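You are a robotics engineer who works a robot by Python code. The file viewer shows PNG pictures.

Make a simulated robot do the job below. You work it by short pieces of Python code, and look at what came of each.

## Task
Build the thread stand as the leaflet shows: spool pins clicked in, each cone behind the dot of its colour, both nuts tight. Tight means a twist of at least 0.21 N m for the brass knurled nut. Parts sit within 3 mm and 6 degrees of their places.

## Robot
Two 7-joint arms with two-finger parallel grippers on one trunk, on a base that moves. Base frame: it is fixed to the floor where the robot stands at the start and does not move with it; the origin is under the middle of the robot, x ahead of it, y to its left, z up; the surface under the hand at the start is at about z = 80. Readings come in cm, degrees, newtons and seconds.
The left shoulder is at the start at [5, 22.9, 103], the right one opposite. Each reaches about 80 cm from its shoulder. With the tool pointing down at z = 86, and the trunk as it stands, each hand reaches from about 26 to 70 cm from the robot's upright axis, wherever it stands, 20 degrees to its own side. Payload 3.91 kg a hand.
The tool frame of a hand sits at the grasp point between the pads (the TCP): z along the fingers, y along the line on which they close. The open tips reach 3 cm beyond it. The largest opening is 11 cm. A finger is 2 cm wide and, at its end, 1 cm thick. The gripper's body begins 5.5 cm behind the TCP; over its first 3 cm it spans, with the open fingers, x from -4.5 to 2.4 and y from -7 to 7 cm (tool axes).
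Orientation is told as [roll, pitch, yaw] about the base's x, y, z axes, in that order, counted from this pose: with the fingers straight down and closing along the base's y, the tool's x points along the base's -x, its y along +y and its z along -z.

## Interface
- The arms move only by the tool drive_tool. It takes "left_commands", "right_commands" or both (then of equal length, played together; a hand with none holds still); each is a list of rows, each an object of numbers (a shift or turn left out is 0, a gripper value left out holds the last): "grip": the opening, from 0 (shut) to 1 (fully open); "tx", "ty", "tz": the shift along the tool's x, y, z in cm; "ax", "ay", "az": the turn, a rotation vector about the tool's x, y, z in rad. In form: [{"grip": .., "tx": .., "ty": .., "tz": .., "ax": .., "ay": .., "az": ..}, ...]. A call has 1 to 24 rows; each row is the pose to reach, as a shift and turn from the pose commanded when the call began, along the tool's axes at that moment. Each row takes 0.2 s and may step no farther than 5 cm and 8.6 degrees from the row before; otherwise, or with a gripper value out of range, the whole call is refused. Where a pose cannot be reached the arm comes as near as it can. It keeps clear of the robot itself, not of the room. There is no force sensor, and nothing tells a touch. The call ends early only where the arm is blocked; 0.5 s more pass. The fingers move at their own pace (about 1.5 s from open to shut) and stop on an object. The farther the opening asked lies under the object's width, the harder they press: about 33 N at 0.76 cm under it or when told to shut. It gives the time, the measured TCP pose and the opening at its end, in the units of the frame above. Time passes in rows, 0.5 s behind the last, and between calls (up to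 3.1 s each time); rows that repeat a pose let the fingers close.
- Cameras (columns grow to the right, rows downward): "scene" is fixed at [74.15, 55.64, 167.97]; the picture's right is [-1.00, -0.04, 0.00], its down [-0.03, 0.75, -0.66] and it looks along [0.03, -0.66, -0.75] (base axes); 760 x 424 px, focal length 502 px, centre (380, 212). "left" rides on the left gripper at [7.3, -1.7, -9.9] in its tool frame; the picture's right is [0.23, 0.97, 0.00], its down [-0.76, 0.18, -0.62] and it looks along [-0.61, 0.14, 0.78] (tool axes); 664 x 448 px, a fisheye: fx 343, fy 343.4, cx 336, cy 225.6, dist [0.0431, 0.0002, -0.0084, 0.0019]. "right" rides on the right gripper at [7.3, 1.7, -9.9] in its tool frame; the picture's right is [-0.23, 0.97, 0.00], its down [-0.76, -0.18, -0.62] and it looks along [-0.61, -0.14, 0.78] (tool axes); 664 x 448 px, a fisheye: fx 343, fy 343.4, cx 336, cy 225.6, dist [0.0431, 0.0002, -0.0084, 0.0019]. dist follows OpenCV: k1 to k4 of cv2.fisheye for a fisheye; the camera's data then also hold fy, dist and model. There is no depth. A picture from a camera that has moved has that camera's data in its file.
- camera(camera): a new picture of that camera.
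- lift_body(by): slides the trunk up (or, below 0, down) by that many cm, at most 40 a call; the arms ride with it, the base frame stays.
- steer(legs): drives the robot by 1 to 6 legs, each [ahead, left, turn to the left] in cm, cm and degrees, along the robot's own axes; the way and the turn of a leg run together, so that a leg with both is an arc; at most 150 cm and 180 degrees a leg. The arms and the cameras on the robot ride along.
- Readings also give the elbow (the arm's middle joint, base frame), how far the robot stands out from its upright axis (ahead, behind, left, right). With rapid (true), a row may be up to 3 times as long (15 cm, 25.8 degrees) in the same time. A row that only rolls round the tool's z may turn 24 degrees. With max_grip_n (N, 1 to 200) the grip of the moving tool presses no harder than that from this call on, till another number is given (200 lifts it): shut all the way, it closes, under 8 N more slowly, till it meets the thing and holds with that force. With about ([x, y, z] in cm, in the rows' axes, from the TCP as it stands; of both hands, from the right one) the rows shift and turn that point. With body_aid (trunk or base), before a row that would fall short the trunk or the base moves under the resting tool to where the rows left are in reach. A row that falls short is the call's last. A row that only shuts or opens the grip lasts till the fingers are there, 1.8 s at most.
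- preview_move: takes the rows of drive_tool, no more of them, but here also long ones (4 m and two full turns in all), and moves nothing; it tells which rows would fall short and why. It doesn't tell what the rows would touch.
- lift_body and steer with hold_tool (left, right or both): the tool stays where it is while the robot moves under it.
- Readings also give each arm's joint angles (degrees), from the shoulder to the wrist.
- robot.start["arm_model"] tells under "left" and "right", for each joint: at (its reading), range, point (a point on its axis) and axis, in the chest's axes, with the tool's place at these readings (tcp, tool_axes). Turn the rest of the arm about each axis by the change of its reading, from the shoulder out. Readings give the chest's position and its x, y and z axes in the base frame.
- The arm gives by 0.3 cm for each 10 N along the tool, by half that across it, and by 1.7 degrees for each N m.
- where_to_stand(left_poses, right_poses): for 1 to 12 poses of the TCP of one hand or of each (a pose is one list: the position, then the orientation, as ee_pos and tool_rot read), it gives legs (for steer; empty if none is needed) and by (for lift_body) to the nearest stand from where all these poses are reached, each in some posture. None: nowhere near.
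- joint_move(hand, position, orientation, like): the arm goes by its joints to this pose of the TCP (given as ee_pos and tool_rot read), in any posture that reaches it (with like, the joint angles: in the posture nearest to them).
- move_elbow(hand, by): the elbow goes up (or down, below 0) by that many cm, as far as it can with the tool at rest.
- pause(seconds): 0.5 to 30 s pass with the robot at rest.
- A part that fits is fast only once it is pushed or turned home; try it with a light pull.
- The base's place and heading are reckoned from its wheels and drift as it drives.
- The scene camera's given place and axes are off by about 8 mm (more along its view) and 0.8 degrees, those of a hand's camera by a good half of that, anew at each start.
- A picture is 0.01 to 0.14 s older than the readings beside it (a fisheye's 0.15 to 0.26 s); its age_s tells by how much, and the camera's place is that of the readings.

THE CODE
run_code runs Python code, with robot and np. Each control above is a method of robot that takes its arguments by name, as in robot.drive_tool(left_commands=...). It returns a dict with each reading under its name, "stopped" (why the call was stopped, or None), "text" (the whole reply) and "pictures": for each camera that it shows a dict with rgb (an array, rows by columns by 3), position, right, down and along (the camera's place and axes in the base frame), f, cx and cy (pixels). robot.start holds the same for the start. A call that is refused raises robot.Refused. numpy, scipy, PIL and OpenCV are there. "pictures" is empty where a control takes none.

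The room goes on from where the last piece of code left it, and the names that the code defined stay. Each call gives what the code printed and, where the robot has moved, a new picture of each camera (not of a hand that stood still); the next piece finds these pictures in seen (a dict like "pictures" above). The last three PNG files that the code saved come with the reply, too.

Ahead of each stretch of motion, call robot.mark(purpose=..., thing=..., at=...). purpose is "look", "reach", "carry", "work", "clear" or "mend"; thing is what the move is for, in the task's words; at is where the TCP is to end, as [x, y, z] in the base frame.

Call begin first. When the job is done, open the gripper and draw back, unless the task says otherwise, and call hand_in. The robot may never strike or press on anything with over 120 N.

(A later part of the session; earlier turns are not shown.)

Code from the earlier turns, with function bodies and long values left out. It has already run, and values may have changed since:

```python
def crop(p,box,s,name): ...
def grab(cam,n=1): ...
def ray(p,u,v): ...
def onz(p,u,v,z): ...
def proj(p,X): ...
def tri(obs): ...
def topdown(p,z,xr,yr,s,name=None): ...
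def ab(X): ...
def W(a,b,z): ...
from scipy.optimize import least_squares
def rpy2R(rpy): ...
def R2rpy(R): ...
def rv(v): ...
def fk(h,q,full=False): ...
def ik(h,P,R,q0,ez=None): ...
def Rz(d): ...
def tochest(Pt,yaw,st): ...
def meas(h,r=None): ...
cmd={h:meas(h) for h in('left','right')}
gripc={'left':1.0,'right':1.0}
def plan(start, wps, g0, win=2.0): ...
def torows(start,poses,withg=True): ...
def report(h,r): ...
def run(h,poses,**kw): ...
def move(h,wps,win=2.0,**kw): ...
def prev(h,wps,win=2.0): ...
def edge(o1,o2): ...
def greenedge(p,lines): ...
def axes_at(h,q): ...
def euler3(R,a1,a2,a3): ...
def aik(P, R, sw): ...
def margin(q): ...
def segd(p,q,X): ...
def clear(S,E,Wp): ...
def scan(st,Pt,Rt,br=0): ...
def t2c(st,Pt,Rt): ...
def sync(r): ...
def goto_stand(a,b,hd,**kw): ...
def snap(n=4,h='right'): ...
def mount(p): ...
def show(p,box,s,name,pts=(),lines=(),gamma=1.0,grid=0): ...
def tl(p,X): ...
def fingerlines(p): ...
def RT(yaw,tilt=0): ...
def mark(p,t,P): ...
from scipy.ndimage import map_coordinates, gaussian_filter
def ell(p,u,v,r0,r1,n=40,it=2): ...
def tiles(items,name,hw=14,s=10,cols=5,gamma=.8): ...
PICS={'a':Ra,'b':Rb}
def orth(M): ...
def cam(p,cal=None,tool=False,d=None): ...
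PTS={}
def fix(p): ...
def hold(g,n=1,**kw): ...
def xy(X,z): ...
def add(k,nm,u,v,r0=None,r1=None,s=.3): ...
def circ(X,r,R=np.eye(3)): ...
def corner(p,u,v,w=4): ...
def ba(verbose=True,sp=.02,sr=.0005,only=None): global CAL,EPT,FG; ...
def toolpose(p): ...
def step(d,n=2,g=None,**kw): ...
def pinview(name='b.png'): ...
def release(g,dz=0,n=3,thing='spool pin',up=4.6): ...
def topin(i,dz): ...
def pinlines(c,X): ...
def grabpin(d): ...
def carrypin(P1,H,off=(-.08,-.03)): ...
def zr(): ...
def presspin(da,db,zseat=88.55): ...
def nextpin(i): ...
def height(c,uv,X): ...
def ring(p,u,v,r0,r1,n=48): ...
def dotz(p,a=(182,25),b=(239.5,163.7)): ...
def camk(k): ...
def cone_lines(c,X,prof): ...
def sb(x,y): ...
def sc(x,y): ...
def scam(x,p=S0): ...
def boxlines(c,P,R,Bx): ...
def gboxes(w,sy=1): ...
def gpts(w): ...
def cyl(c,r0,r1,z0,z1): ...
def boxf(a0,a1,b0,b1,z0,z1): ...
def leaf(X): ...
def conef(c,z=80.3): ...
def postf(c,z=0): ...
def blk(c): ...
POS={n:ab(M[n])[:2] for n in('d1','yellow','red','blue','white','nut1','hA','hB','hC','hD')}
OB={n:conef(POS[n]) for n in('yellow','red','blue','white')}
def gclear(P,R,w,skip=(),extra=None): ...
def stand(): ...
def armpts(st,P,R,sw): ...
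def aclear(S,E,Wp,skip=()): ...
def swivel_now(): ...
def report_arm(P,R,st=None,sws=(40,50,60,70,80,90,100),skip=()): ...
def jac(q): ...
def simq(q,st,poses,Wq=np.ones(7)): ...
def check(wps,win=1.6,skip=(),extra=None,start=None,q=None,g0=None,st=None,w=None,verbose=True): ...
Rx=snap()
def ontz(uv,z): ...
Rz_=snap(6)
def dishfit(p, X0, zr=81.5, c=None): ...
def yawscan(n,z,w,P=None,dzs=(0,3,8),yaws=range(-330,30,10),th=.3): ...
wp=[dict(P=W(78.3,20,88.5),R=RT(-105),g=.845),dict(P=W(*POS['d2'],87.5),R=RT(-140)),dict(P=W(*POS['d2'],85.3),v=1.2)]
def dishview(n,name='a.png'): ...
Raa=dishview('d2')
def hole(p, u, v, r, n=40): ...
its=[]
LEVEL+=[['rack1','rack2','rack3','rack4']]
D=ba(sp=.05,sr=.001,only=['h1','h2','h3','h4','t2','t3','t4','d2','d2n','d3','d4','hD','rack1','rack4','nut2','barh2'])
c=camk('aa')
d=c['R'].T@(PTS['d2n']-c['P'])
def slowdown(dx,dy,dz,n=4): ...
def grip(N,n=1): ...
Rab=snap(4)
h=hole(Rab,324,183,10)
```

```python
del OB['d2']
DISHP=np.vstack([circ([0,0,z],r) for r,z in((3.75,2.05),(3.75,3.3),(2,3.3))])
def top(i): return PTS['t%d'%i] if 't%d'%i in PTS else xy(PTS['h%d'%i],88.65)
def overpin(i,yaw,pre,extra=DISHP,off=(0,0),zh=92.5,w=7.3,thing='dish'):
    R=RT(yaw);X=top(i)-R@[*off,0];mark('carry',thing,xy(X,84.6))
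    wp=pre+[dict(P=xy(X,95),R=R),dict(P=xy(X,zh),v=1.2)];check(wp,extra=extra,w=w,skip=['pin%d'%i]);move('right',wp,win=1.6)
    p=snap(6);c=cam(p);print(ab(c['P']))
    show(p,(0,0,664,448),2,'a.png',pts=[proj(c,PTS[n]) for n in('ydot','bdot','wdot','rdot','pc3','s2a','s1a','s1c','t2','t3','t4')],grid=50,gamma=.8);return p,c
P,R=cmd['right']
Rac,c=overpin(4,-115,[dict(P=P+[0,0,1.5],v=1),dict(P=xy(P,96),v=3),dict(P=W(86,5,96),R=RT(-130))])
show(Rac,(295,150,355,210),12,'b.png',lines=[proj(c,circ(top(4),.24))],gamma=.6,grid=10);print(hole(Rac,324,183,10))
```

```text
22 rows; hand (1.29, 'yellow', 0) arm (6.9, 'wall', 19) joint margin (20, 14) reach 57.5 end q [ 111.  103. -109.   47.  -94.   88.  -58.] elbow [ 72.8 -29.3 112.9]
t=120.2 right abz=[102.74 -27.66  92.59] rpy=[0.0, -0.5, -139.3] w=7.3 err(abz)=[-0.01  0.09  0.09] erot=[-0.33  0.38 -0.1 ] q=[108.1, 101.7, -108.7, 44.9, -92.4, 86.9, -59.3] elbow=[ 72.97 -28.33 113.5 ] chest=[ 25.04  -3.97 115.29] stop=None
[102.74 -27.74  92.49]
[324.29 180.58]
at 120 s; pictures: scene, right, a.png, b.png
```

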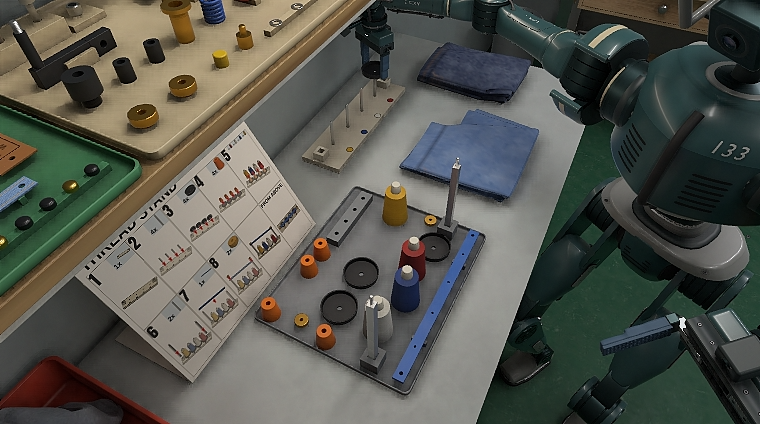

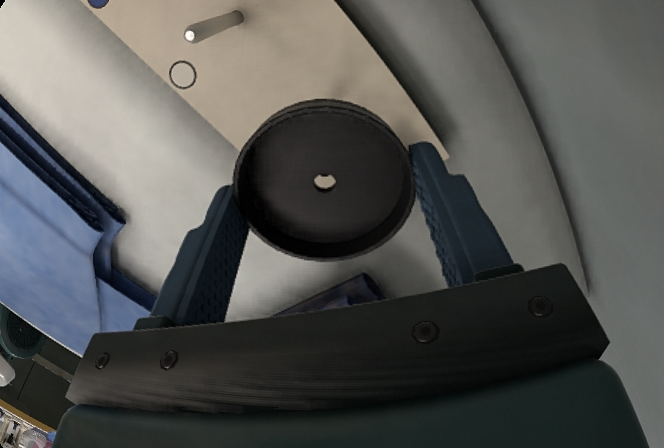

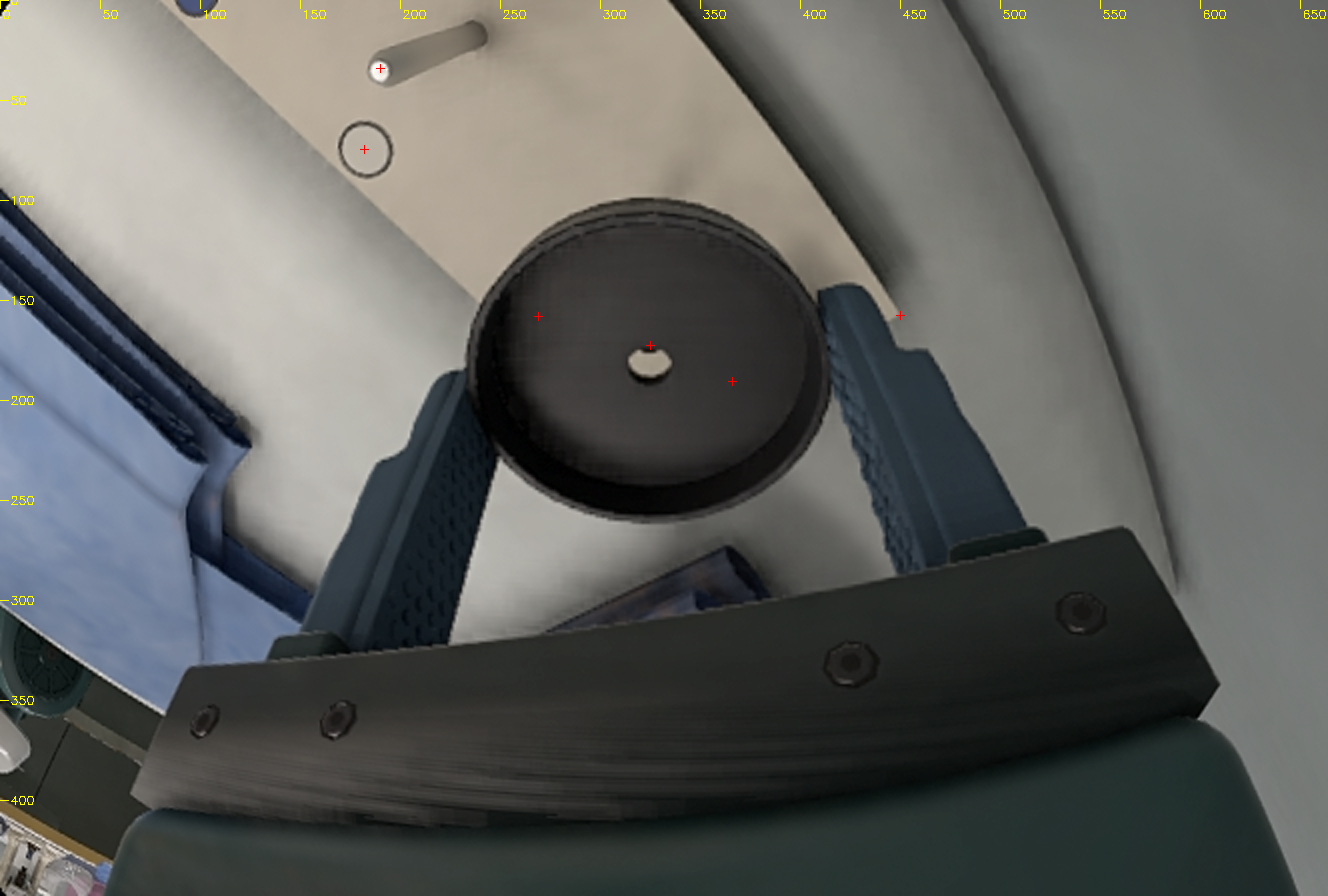

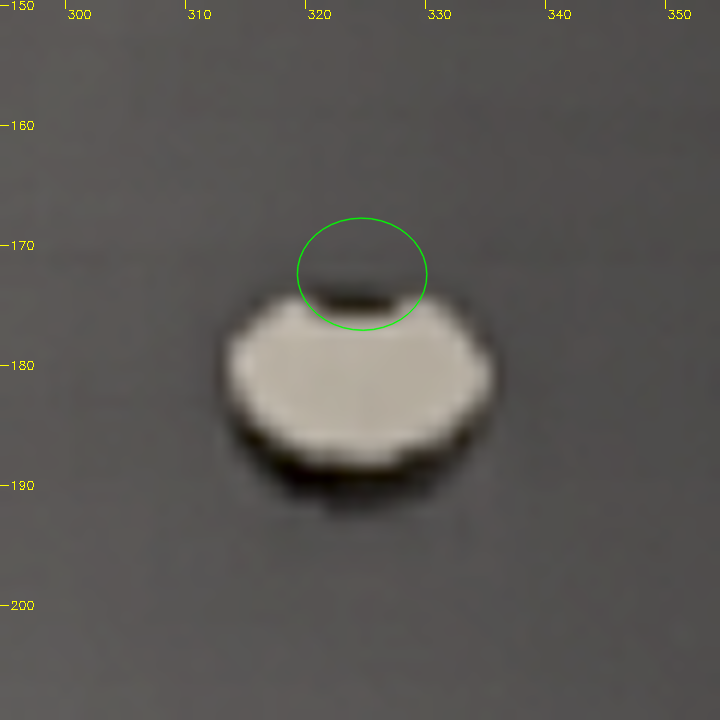

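```python
def thread(i,zend,d=(0,0),zin=1.4,g=0.0,v=.75):
    P,R=cmd['right'];e0=zr()-P[2];P1=P+W(*d,0)
    run('right',[(P1+[0,0,-zin*(k+1)/4],R,g) for k in range(4)])
    if zr()-cmd['right'][0][2]-e0>.3: raise RuntimeError('blocked')
    P1=cmd['right'][0];lean=(PTS['h%d'%i]-top(i))*.85;P2=xy(P1+lean,zend);n=int(np.ceil((P1[2]-zend)/v))
    s=np.concatenate([np.linspace(0,1-.3/(P1[2]-zend),n+1)[1:],[1]])
    run('right',[(P1+(P2-P1)*t,R,g) for t in s])
thread(4,84.5)
Rad=snap(4);c=cam(Rad);show(Rad,(0,0,664,448),2,'a.png',pts=[proj(c,PTS[n]) for n in('wdot','rdot','pc3','s2a','t3','t4')],grid=50,gamma=.8);print(hole(Rad,324,183,10))
```

```text
t=121.4 right abz=[102.8  -27.58  91.14] rpy=[0.0, -0.4, -139.3] w=7.3 err(abz)=[0.05 0.16 0.04] erot=[-0.26  0.3  -0.1 ] q=[110.9, 101.7, -113.6, 44.7, -91.2, 85.0, -59.3] elbow=[ 72.85 -28.39 113.24] chest=[ 25.14  -4.03 115.14] stop=None
t=123.9 right abz=[102.69 -27.74  84.76] rpy=[0.0, -0.4, -139.3] w=7.29 err(abz)=[-0.02 -0.13  0.26] erot=[-0.26  0.3  -0.1 ] q=[110.8, 95.8, -141.4, 38.5, -66.8, 69.9, -63.8] elbow=[ 74.4  -26.12 113.27] chest=[ 25.05  -4.04 115.42] stop=None
[324.34 183.37]
at 124 s; pictures: scene, right, a.png
```

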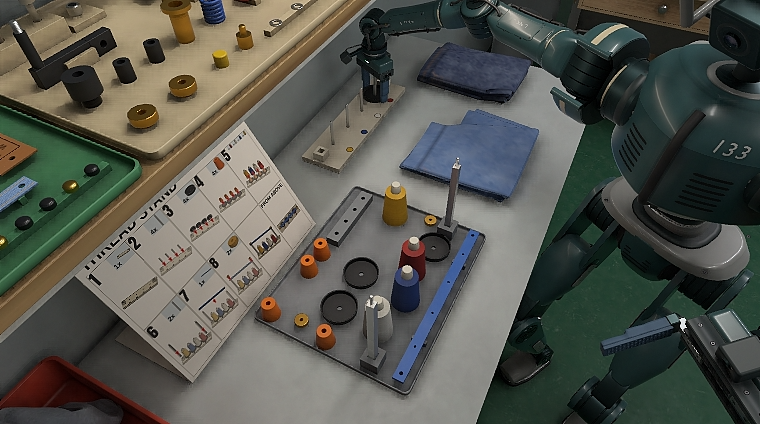

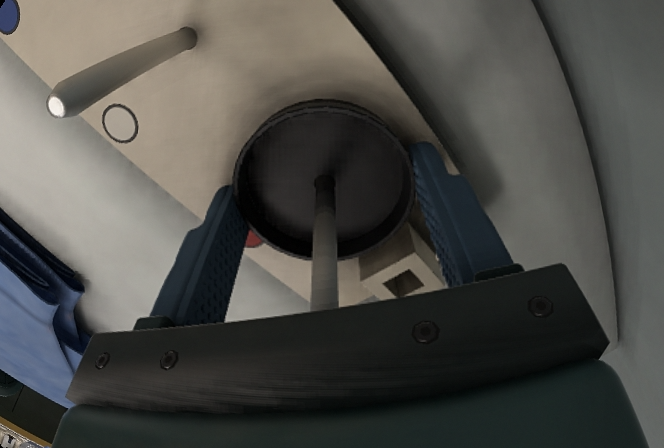

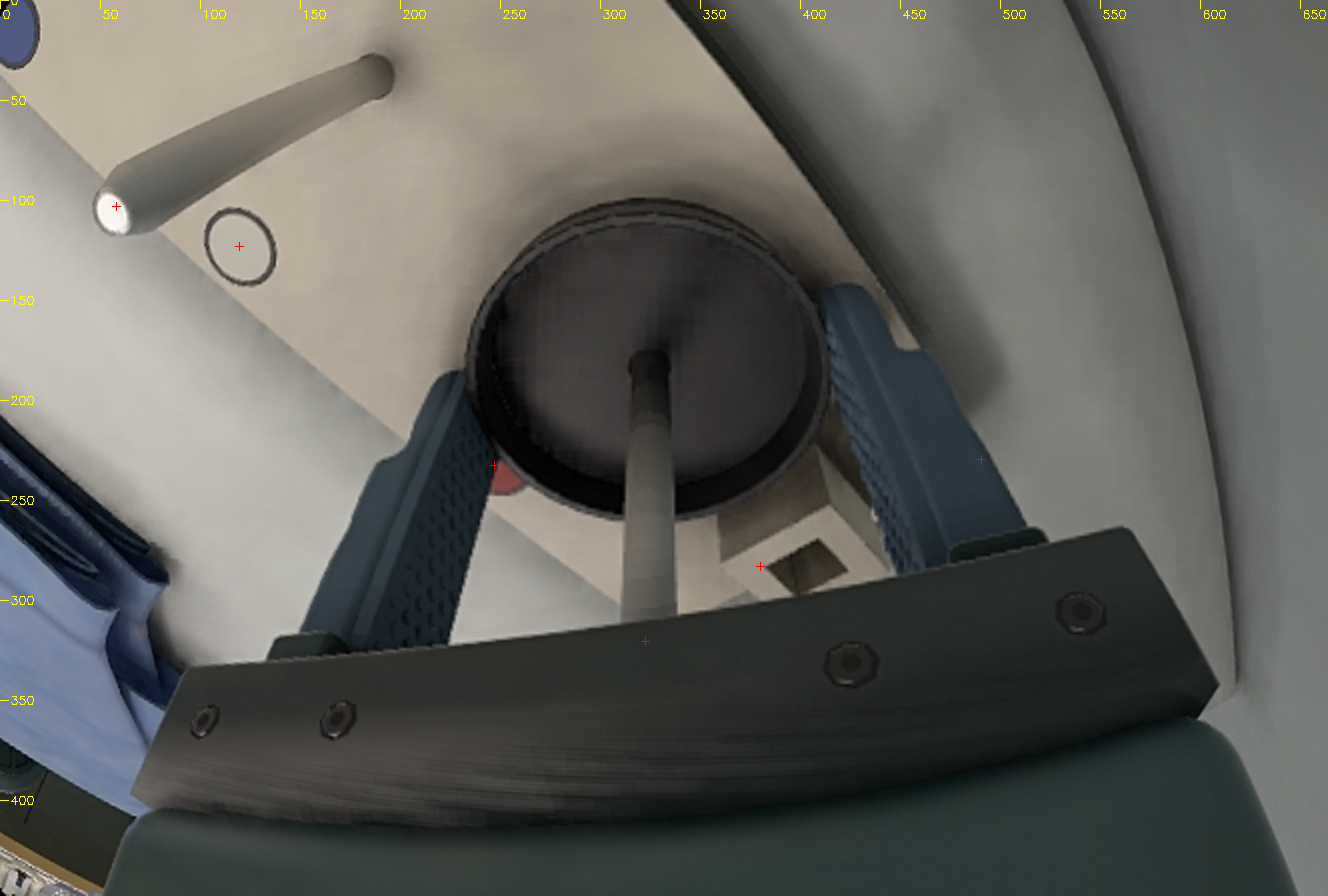

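```python
OB['dish4']=[cyl(ab(PTS['h4']),3.75,3.75,81.2,82.45)];POS['d4']=ab(PTS['d4'])[:2];POS['d3']=ab(PTS['d3'])[:2]
res=[]
for ph in range(-10,60,5):
    dv=np.array([np.cos(np.radians(ph)),np.sin(np.radians(ph))]);c_=POS['d4']+3.6*dv
    res.append((ph,min(gclear(W(*c_,83.75+dz),RT(ph-90),2.0,skip=['d4']) for dz in(0,3,8))))
print(res)
ph=22;G4=POS['d4']+3.6*np.array([np.cos(np.radians(ph)),np.sin(np.radians(ph))])
P,R=cmd['right']
wp=[dict(P=xy(P,94),v=2.5),dict(P=W(84,8,96),R=RT(-85),g=.18),dict(P=W(74,G4[1],96),R=RT(ph-90),v=3.5),dict(P=W(*G4,94.5),v=2),dict(P=W(*G4,85.5),v=1.6)]
n1=check(wp,skip=['dish4','pin4','d4'],g0=.845);check([dict(P=W(*G4,83.75))],skip=['d4'],**n1)
```

```text
[(-10, (0.63, 'yellow')), (-5, (0.6, 'yellow')), (0, (0.87, 'yellow')), (5, (1.37, 'yellow')), (10, (1.21, 'red')), (15, (1.2, 'red')), (20, (1.2, 'red')), (25, (1.2, 'red')), (30, (1.2, 'red')), (35, (1.0, 'red')), (40, (0.46, 'red')), (45, (-0.05, 'red')), (50, (-0.05, 'red')), (55, (-0.26, 'red'))]
28 rows; hand (1.02, 'plate', 0) arm (2.6, 'post2', 27) joint margin (12, 0) reach 58.4 end q [  92.   62. -114.  114.  -98.   70.    3.] elbow [ 78.9  -9.2 115.2]
2 rows; hand (1.2, 'red', 1) arm (2.0, 'post2', 1) joint margin (32, 1) reach 37.2 end q [  90.   61. -115.  113. -100.   67.    3.] elbow [ 78.9  -8.7 114.6]
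at 124 s; pictures: none, as the robot has not moved
```

```python
ph=18;G4=POS['d4']+3.6*np.array([np.cos(np.radians(ph)),np.sin(np.radians(ph))])
run('right',release(.8,-.05,n=2,thing='dish',up=9))
P,R=cmd['right'];mark('reach','dish',W(*G4,83.75))
move('right',[dict(P=xy(P,94.5),v=2.5),dict(P=W(84,8,96),R=RT(-85),g=.18),dict(P=W(74,G4[1],96),R=RT(ph-90),v=3.5),dict(P=W(*G4,95),v=2),dict(P=W(*G4,85.4),v=1.6)],win=1.6)
Rae=snap(4);c=cam(Rae);print(ab(c['P']))
show(Rae,(0,0,664,448),2,'a.png',lines=cone_lines(c,W(*POS['d4'],0),[(3.72,81.45),(3.5,81.45),(.47,80.53)])+[(proj(c,tl(c,[[1,s*Rae['w']/2,z],[-1,s*Rae['w']/2,z]])),(255,0,0)) for s in(1,-1) for z in[c['P'][2]-81.45]],gamma=.6,grid=50);0
```

```text
t=125.0 right abz=[102.68 -27.67  84.69] rpy=[0.1, -0.4, -139.3] w=8.79 err(abz)=[-0.03 -0.06  0.24] erot=[-0.34  0.24 -0.1 ] q=[110.8, 95.6, -142.3, 38.3, -65.8, 69.6, -64.0] elbow=[ 74.45 -26.06 113.42] chest=[ 25.09  -4.05 115.41] stop=None
t=131.7 right abz=[69.02 16.68 85.35] rpy=[-0.2, -0.1, -96.2] w=1.97 err(abz)=[-0.08 -0.15 -0.05] erot=[-0.08  0.21 -0.  ] q=[89.8, 63.8, -111.3, 114.4, -99.1, 70.7, 5.9] elbow=[ 78.9   -9.59 114.58] chest=[ 25.01  -3.99 115.49] stop=None
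[68.94 16.76 85.31]
at 132 s; pictures: scene, right, a.png
```

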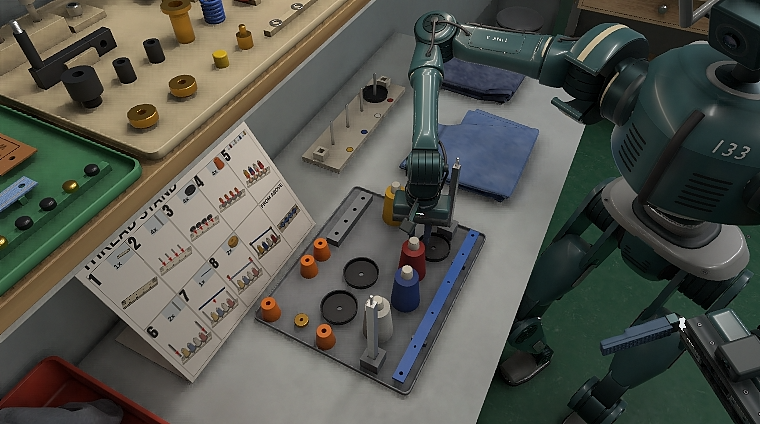

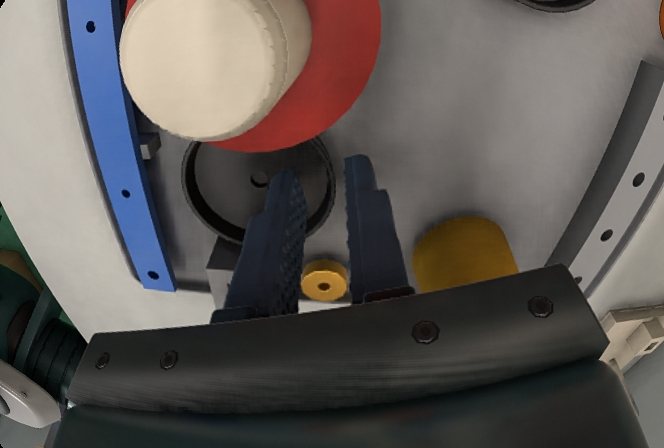

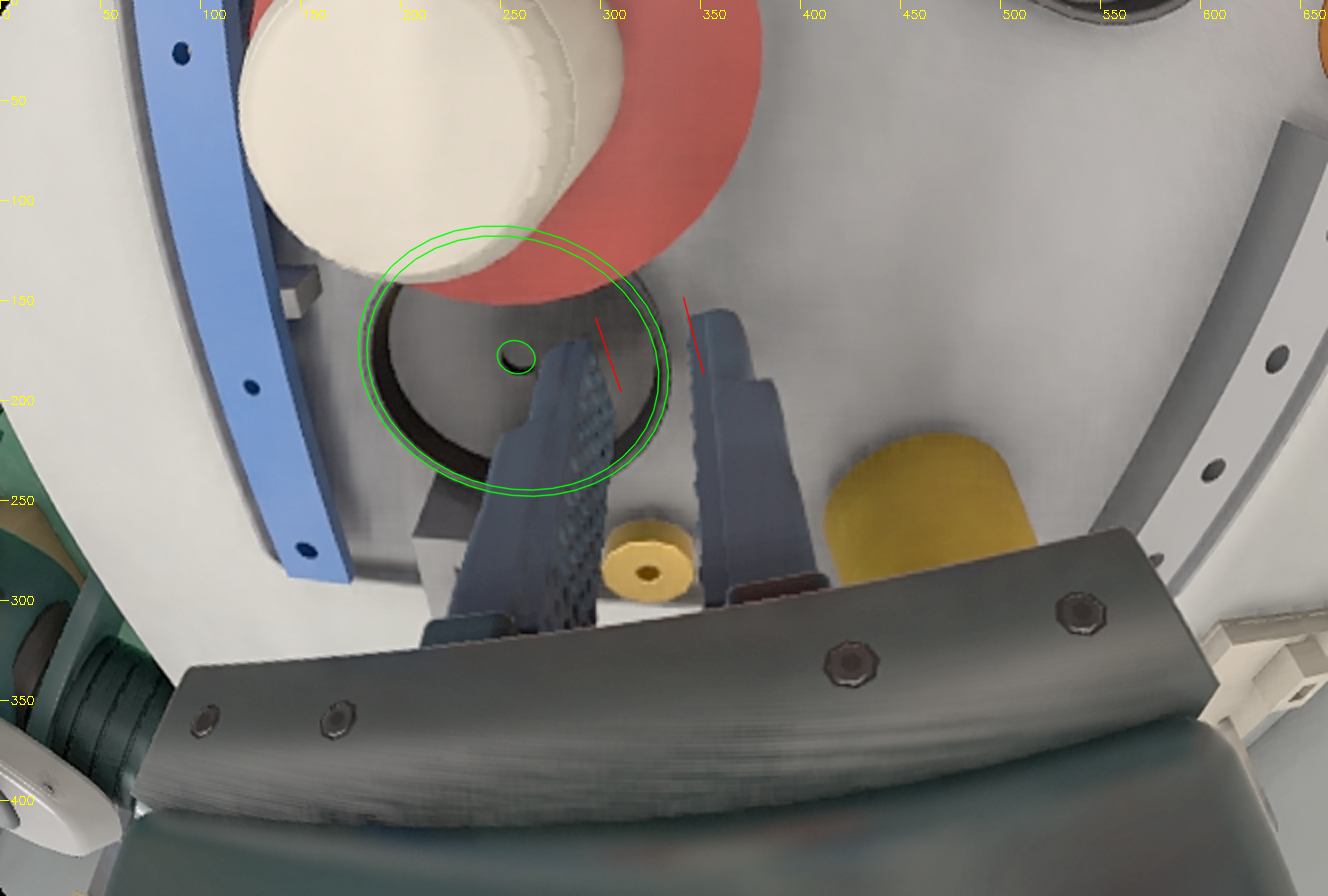

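```python
h=hole(Rae,259.3,178.8,8.5);c=cam(Rae);d=c['R'].T@(onz(c,*h,80.53)-c['P']);print(h,d)
slowdown(d[0],d[1]+3.54,d[2]-3.2)
print(grip(20))
Raf=snap(6);show(Raf,(130,60,430,320),4,'a.png',gamma=.55,grid=20);c=cam(Raf);print(ab(c['P']))
```

```text
[259.65 179.17] [-0.06 -3.34  4.79]
t=132.8 right abz=[69.22 16.68 83.8 ] rpy=[-0.2, -0.1, -96.2] w=1.97 err(abz)=[-0.08 -0.15 -0.01] erot=[-0.08  0.21 -0.  ] q=[87.8, 63.1, -111.8, 112.9, -100.6, 68.7, 5.7] elbow=[ 78.78  -9.37 114.18] chest=[ 25.01  -3.99 115.49] stop=None
t=133.8 right abz=[69.25 16.77 83.82] rpy=[-0.2, -0.2, -96.1] w=0.41 err(abz)=[-0.06 -0.06  0.01] erot=[-0.18  0.22  0.1 ] q=[87.8, 63.2, -111.8, 112.9, -100.2, 68.7, 5.5] elbow=[ 78.78  -9.37 114.18] chest=[ 25.    -3.98 115.49] stop=None
0.41
[69.16 16.79 83.77]
at 134 s; pictures: scene, right, a.png
```

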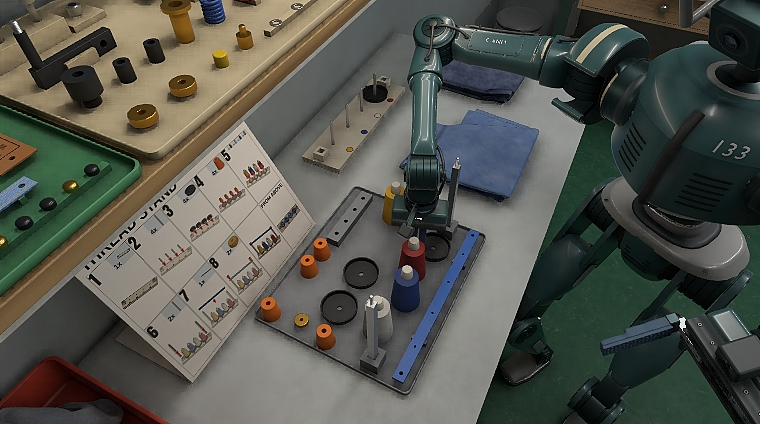

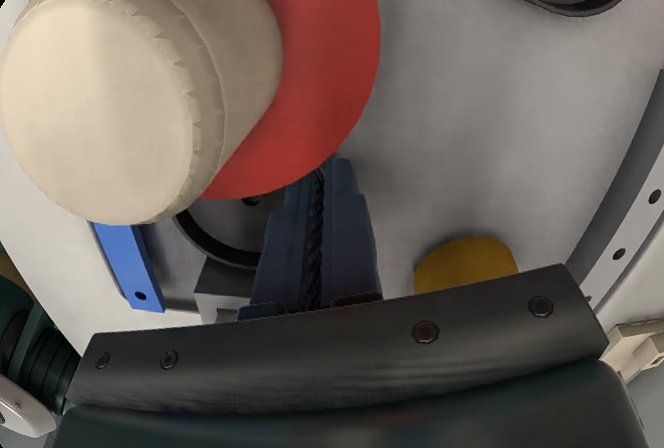

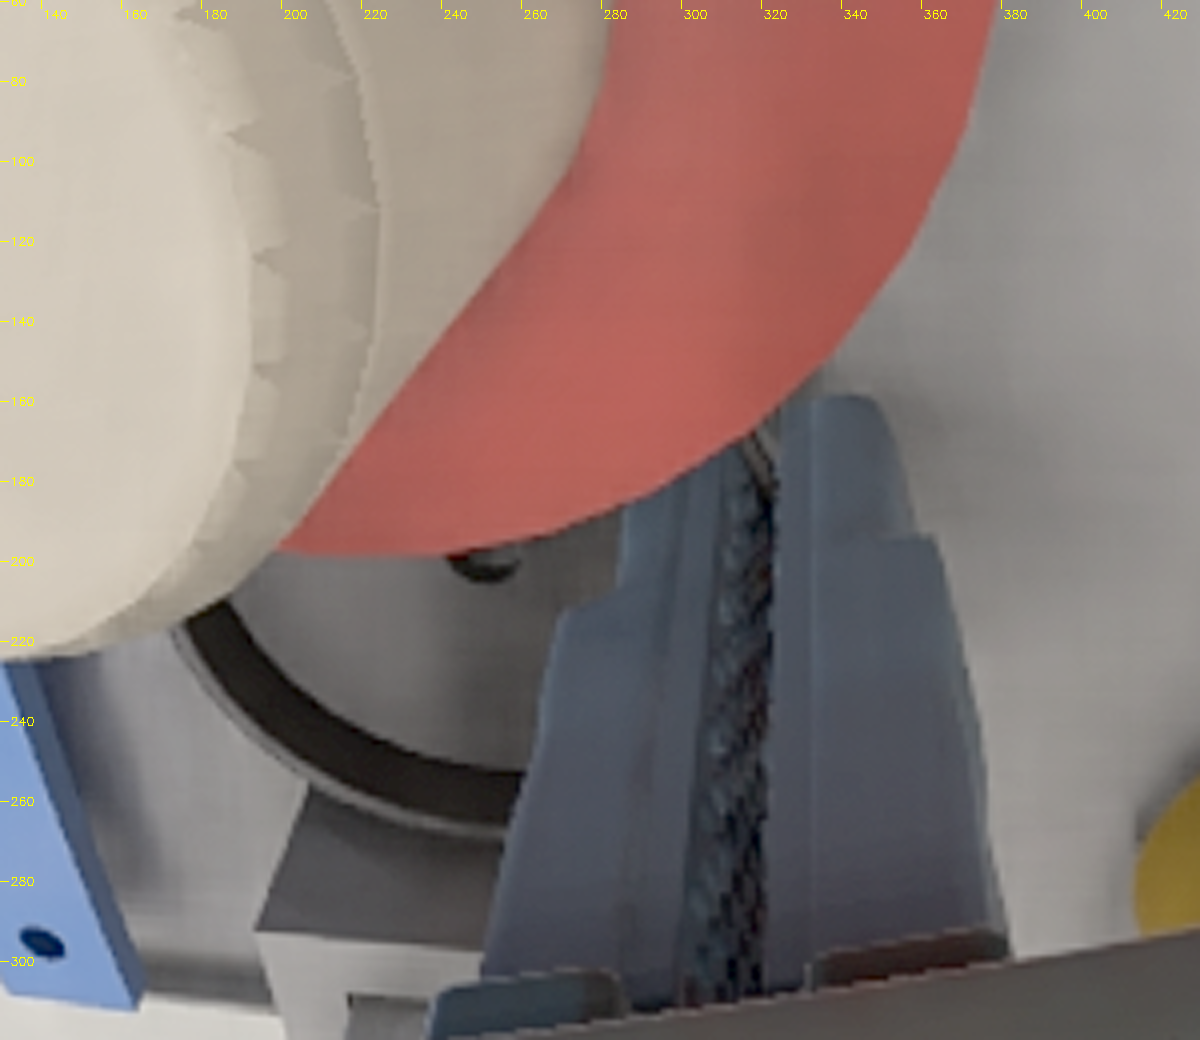

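```python
del OB['d4']
DISHP4=np.vstack([circ([0,-3.55,z],r) for r,z in((3.72,2.25),(3.72,3.5),(2,3.5))])
P,R=cmd['right'];P1=P+W(0,.45,0)
pre=[dict(P=P1+[0,0,.6],v=.5),dict(P=P1+[0,0,3.5],v=1.2),dict(P=xy(P1,96.3),v=2.2),dict(P=W(78,16,96.3),v=3),dict(P=W(92,0,96),R=RT(-110))]
R=RT(-135);X=top(2)-R@[0,-3.55,0]
check(pre+[dict(P=xy(X,95),R=R),dict(P=xy(X,92.7))],extra=DISHP4,w=.4,skip=['pin2','post2blk']);n1=check(pre+[dict(P=xy(X,95),R=R),dict(P=xy(X,84.7))],w=.4,skip=['pin2','plate'])
```

```text
23 rows; hand (-0.59, 'wall', 22) arm (2.2, 'post2', 0) joint margin (25, 16) reach 57.4 end q [  99.   88. -109.   48.  -83.   83.  -24.] elbow [ 76.6 -22.8 115.3]
25 rows; hand (-0.59, 'wall', 22) arm (2.2, 'post2', 0) joint margin (25, 16) reach 58.5 end q [  85.   82. -118.   41.  -64.   68.  -29.] elbow [ 77.5 -20.1 114. ]
at 134 s; pictures: none, as the robot has not moved
```

```python
c=camk('s');print('back edge',ab(onz(c,573,5,80)),ab(onz(c,548,260,80)))
pre[-1]=dict(P=W(92,3,96),R=RT(-60))
Rag,c=overpin(2,-45,pre,extra=DISHP4,off=(0,-3.55),zh=92.7,w=.4)
show(Rag,(220,165,280,225),12,'b.png',lines=[proj(c,circ(top(2),.24))],gamma=.6,grid=10);0
```

```text
back edge [114.25 -20.61  80.  ] [114.49 -45.75  80.  ]
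24 rows; hand (0.21, 'post2blk', 0) arm (2.2, 'post2', 0) joint margin (26, 16) reach 57.4 end q [  97.   83. -108.   48.  -82.   82. -109.] elbow [ 77.5 -20.3 115.5]
t=138.9 right abz=[105.12  -9.1   92.57] rpy=[-0.1, -0.1, -69.2] w=0.3 err(abz)=[ 0.   -0.05 -0.13] erot=[-0.13  0.06 -0.  ] q=[87.5, 83.0, -97.3, 46.7, -83.6, 82.7, -110.1] elbow=[ 77.42 -19.61 115.4 ] chest=[ 25.04  -3.81 115.79] stop=None
[105.04  -9.06  92.53]
at 139 s; pictures: scene, right, a.png, b.png
```

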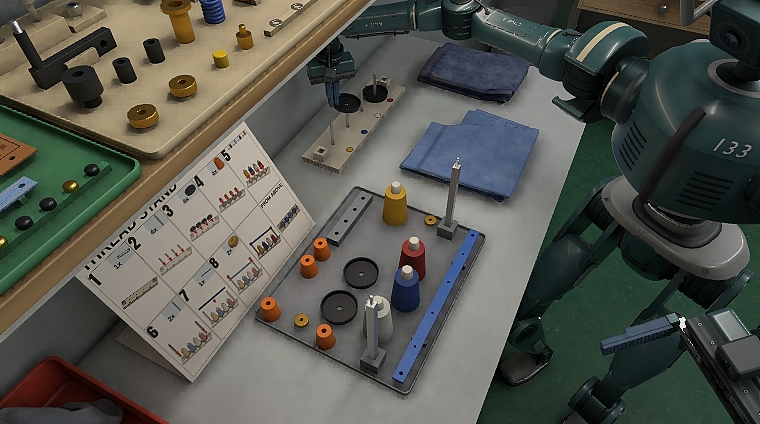

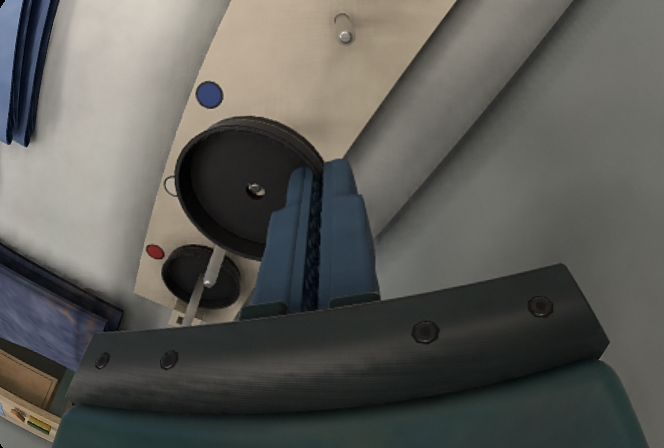

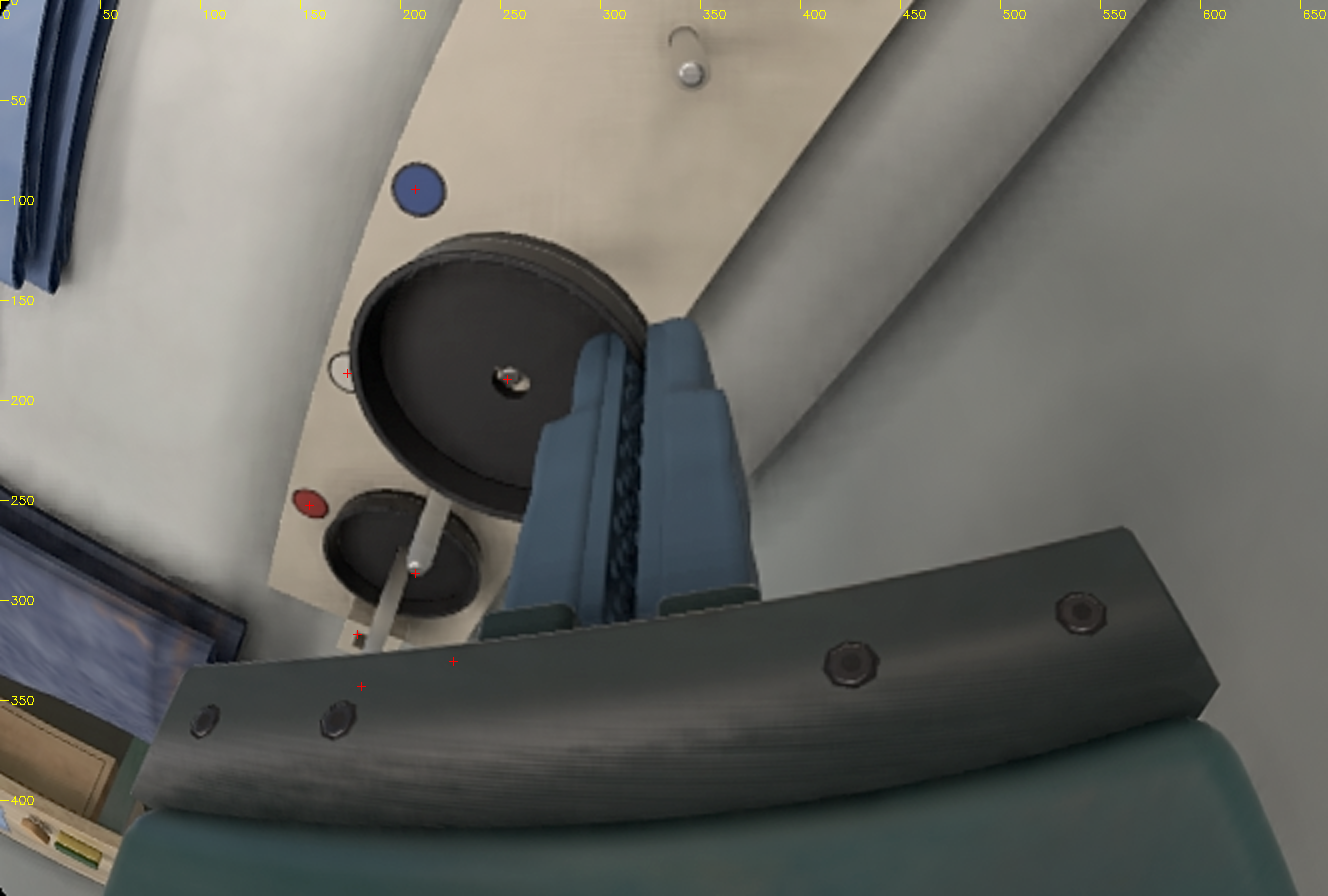

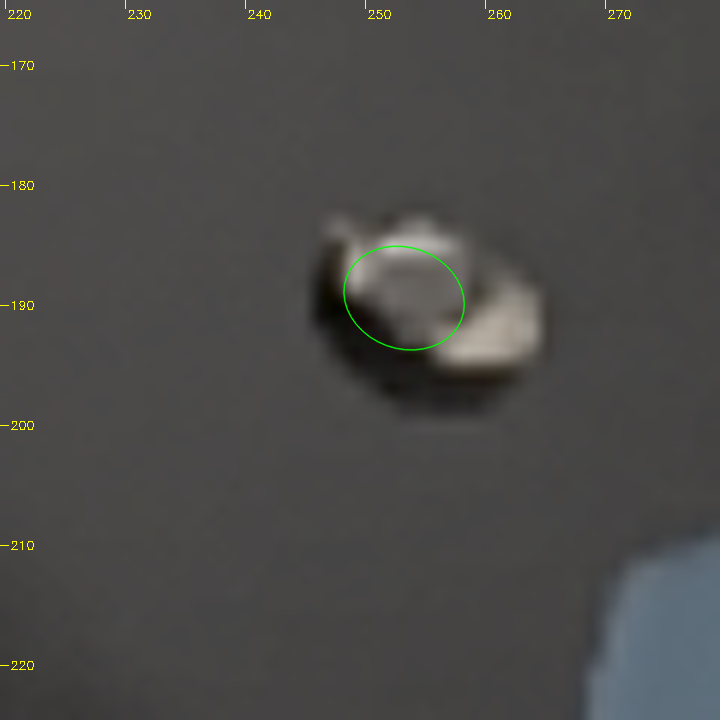

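```python
ct=cam(Rag,tool=True)
def dl(x):
    Rr_=rv([x[3],x[4],0]);c0=x[:3]
    return [circ(c0+Rr_@[0,0,dz],r,Rr_) for r,dz in((3.72,-.92),(3.5,-.92),(3.5,0),(.47,0),(3.72,.28))]
show(Rag,(160,100,340,280),7,'a.png',lines=[proj(ct,l) for l in dl(np.array([0,-3.55,3.24,0,0]))],gamma=.45,grid=10);0
```

```text
at 139 s; pictures: a.png
```

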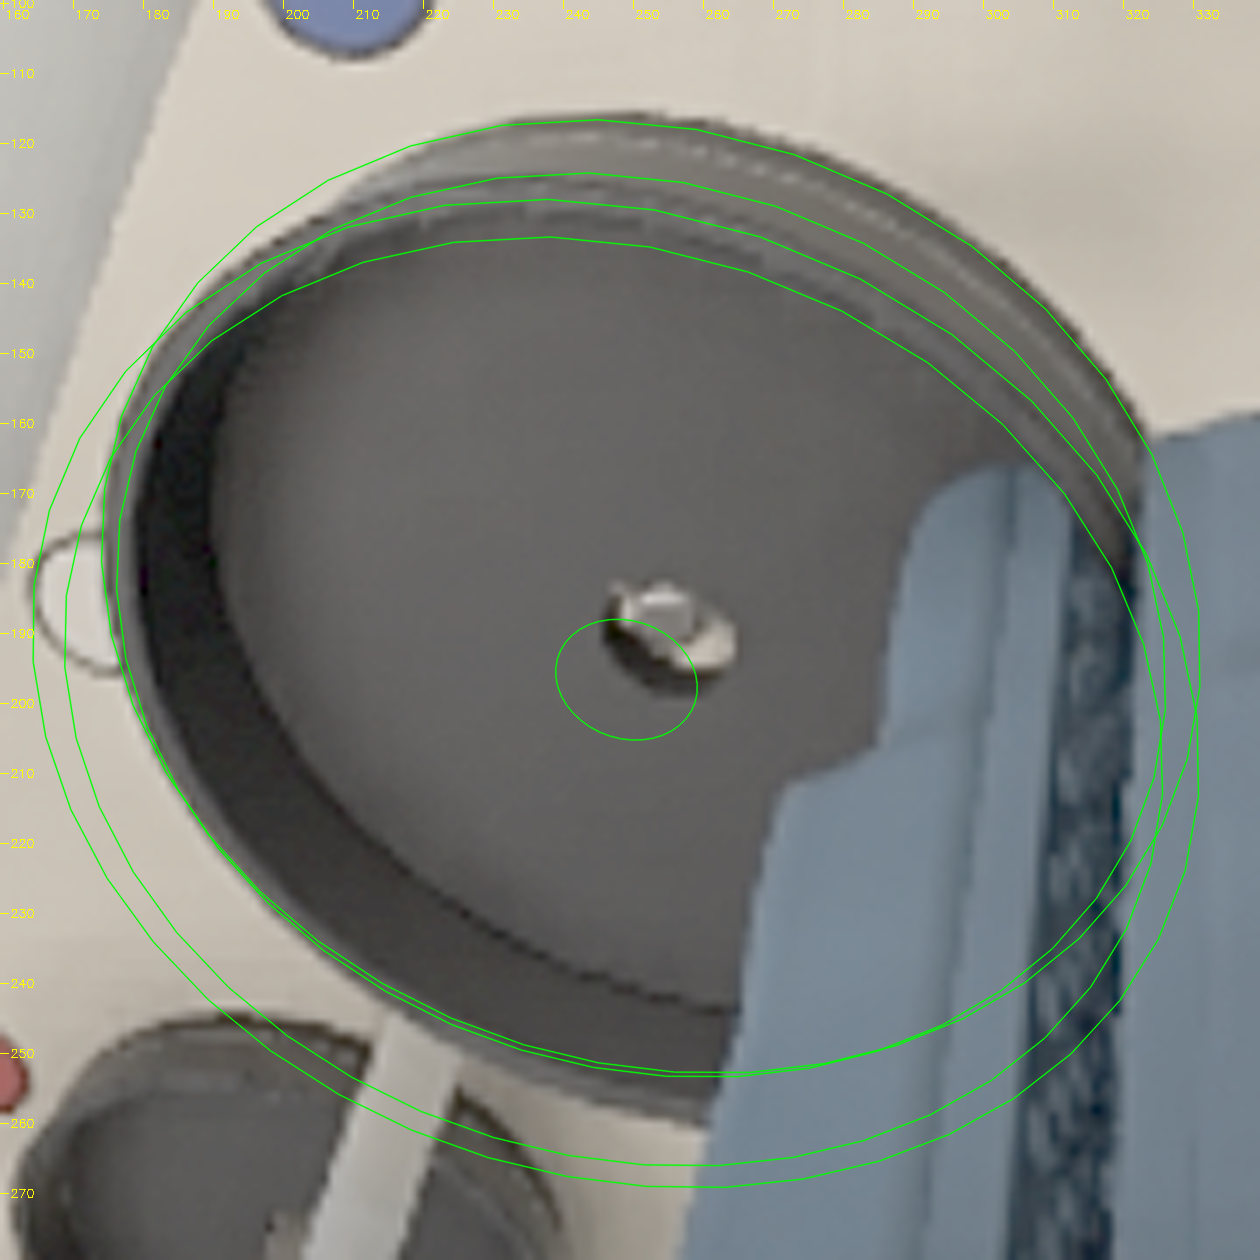

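```python
f7=lambda L:np.array([[160+(x+.5)/7-.5,100+(y+.5)/7-.5] for x,y in L])
G={0:f7([(105,510),(110,600),(130,690),(182,800),(260,905),(380,1010),(470,1062),(600,1110),(700,1128),(150,360),(220,268),(330,205),(560,182),(700,195),(850,247),(1000,345),(1090,440)]),2:f7([(212,500),(240,660),(340,810),(500,935),(700,1008)]),4:f7([(620,114),(800,140),(1000,245),(1130,410)])}
def dl(x,n=361):
    Rr_=rv([x[3],x[4],0]);t=np.linspace(0,2*np.pi,n)
    return [x[:3]+(np.stack([r*np.cos(t),r*np.sin(t),dz+0*t],1))@Rr_.T for r,dz in((3.72,-.92),(3.5,-.92),(3.5,0),(.47,0),(3.72,.28))]
def pdist(curve,pts):
    d=pts[:,None]-curve[None,:-1];t=curve[1:]-curve[:-1];i=np.linalg.norm(d,axis=2).argmin(1);tt=t[i]/np.linalg.norm(t[i],axis=1)[:,None];dd=d[np.arange(len(pts)),i];return dd[:,0]*tt[:,1]-dd[:,1]*tt[:,0]
def f(x):
    L=dl(x);return np.concatenate([pdist(proj(ct,L[k]),g) for k,g in G.items()]+[(proj(ct,x[:3])-[255.3,191])*2])
s=least_squares(f,[0,-3.5,3.9,-.15,0]);print(s.x[:3],np.degrees(s.x[3:]),np.std(s.fun))
its=[];PICS['ag']=Rag;Rag['ep']=3
add('ag','bdot',*ring(Rag,209,94.5,10,17));add('ag','rdot',154.8,251,5,11,s=.5);add('ag','t2',254.3,188.7,s=.7);add('ag','t3',207,283.3,s=.6);add('ag','t1',345.3,36.7,s=.4);add('ag','h1',341.7,20.5,s=.6)
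D=ba(sp=.05,sr=.001,only=['h1','h2','t2','t3']);c=camk('ag');print('pin top in tool',c['R'].T@(PTS['t2']-c['P']),'pin1 height',height(c,(345.3,36.7),PTS['h1']),ab(onz(c,345.3,36.7,88.65)))
show(Rag,(160,100,340,280),5,'a.png',lines=[proj(ct,l) for l in dl(s.x)],gamma=.45,grid=10);0
```

```text
[-0.14 -3.45  3.94] [-7.75 -1.47] 1.3099602106276884
ag rdot [154.76 251.39] [10.01  6.54] 0.1
cal [-0.01  0.53  0.35] [-0.28  0.12  0.53] sd [0.03 0.02 0.07] [0.09 0.08 0.06] finger [0.96 0.06 2.99] cost 99.7 ep {0: array([0.07, 0.16, 0.06]), 1: array([0.  , 0.21, 0.07]), 2: array([-0.08, -0.  , -0.02])}
  h1 [102.62  -3.58  81.21] [0.03 0.04 0.08]
  h2 [102.66 -11.57  81.22] [0.03 0.04 0.08]
  t2 [102.61 -11.56  88.66] [0.03 0.06 0.09]
  t3 [102.77 -19.61  88.6 ] [0.03 0.04 0.09]
[('ag', 't3', [1.14, 1.68]), ('ag', 'h1', [-0.33, -0.86]), ('b', 'pc2', [0.3, 0.9]), ('b', 'd2', [-0.92, -0.05]), ('b', 'rack1', [-0.15, -0.71]), ('i', 'rack3', [-0.87, 1.03]), ('k', 'rack4', [0.15, 0.88]), ('a', 'f1-1', [-0.25, -1.06]), ('c', 'f-1-1', [0.05, 0.73])]
pin top in tool [-0.07 -3.47  3.98] pin1 height (np.float64(88.98287393356397), np.float64(0.004619381064887458)) [102.66  -3.61  88.65]
at 139 s; pictures: a.png
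```

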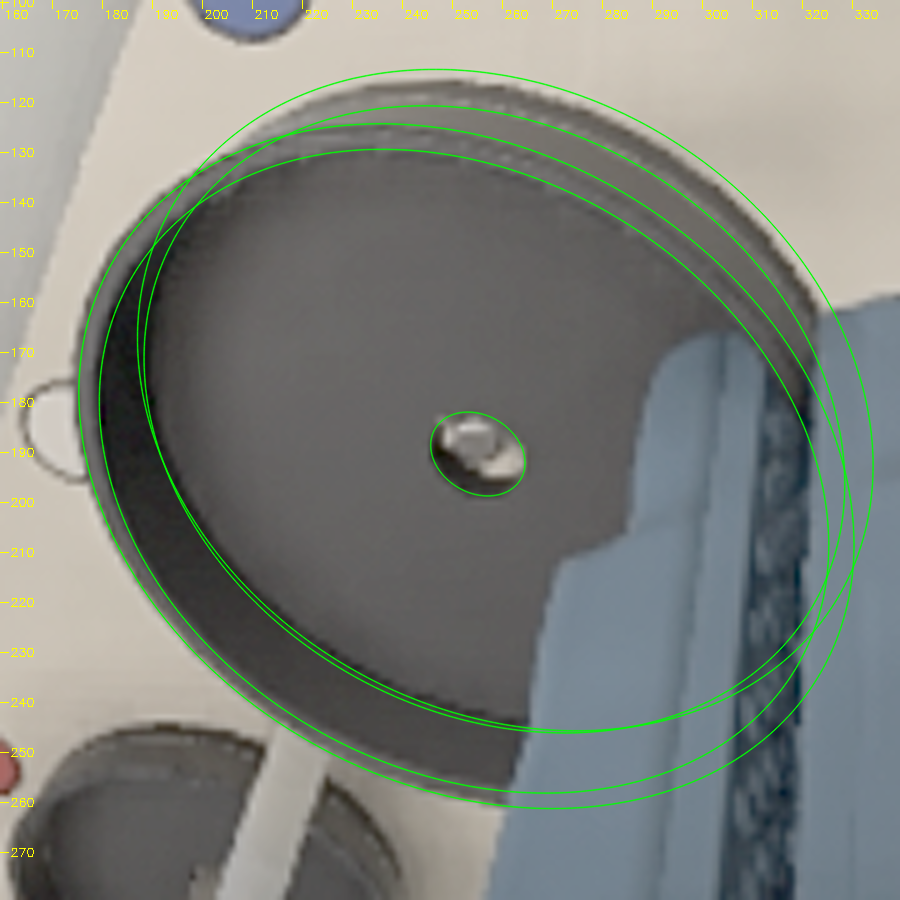

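```python
dd=ab(cmd['right'][1]@[.07,-.02,0]);thread(2,84.9,d=dd[:2],zin=1.2)
Rah=snap(4);c=cam(Rah);show(Rah,(0,0,664,448),2,'a.png',lines=cone_lines(c,PTS['h2'],[(3.72,82.42)]),grid=50,gamma=.7);0
```

```text
t=140.0 right abz=[105.    -8.98  91.46] rpy=[-0.1, -0.2, -69.2] w=0.3 err(abz)=[-0.05  0.03 -0.04] erot=[-0.22  0.02 -0.  ] q=[85.6, 82.6, -97.8, 46.5, -82.1, 80.8, -110.1] elbow=[ 77.17 -19.37 114.82] chest=[ 25.04  -3.81 115.79] stop=None
t=142.4 right abz=[105.1   -9.    85.09] rpy=[-0.3, -0.2, -69.0] w=0.38 err(abz)=[0.01 0.02 0.19] erot=[-0.29  0.21  0.2 ] q=[73.9, 77.6, -99.9, 39.6, -72.0, 71.5, -114.1] elbow=[ 77.87 -17.42 113.22] chest=[ 25.01  -3.79 115.79] stop=None
at 142 s; pictures: scene, right, a.png
```

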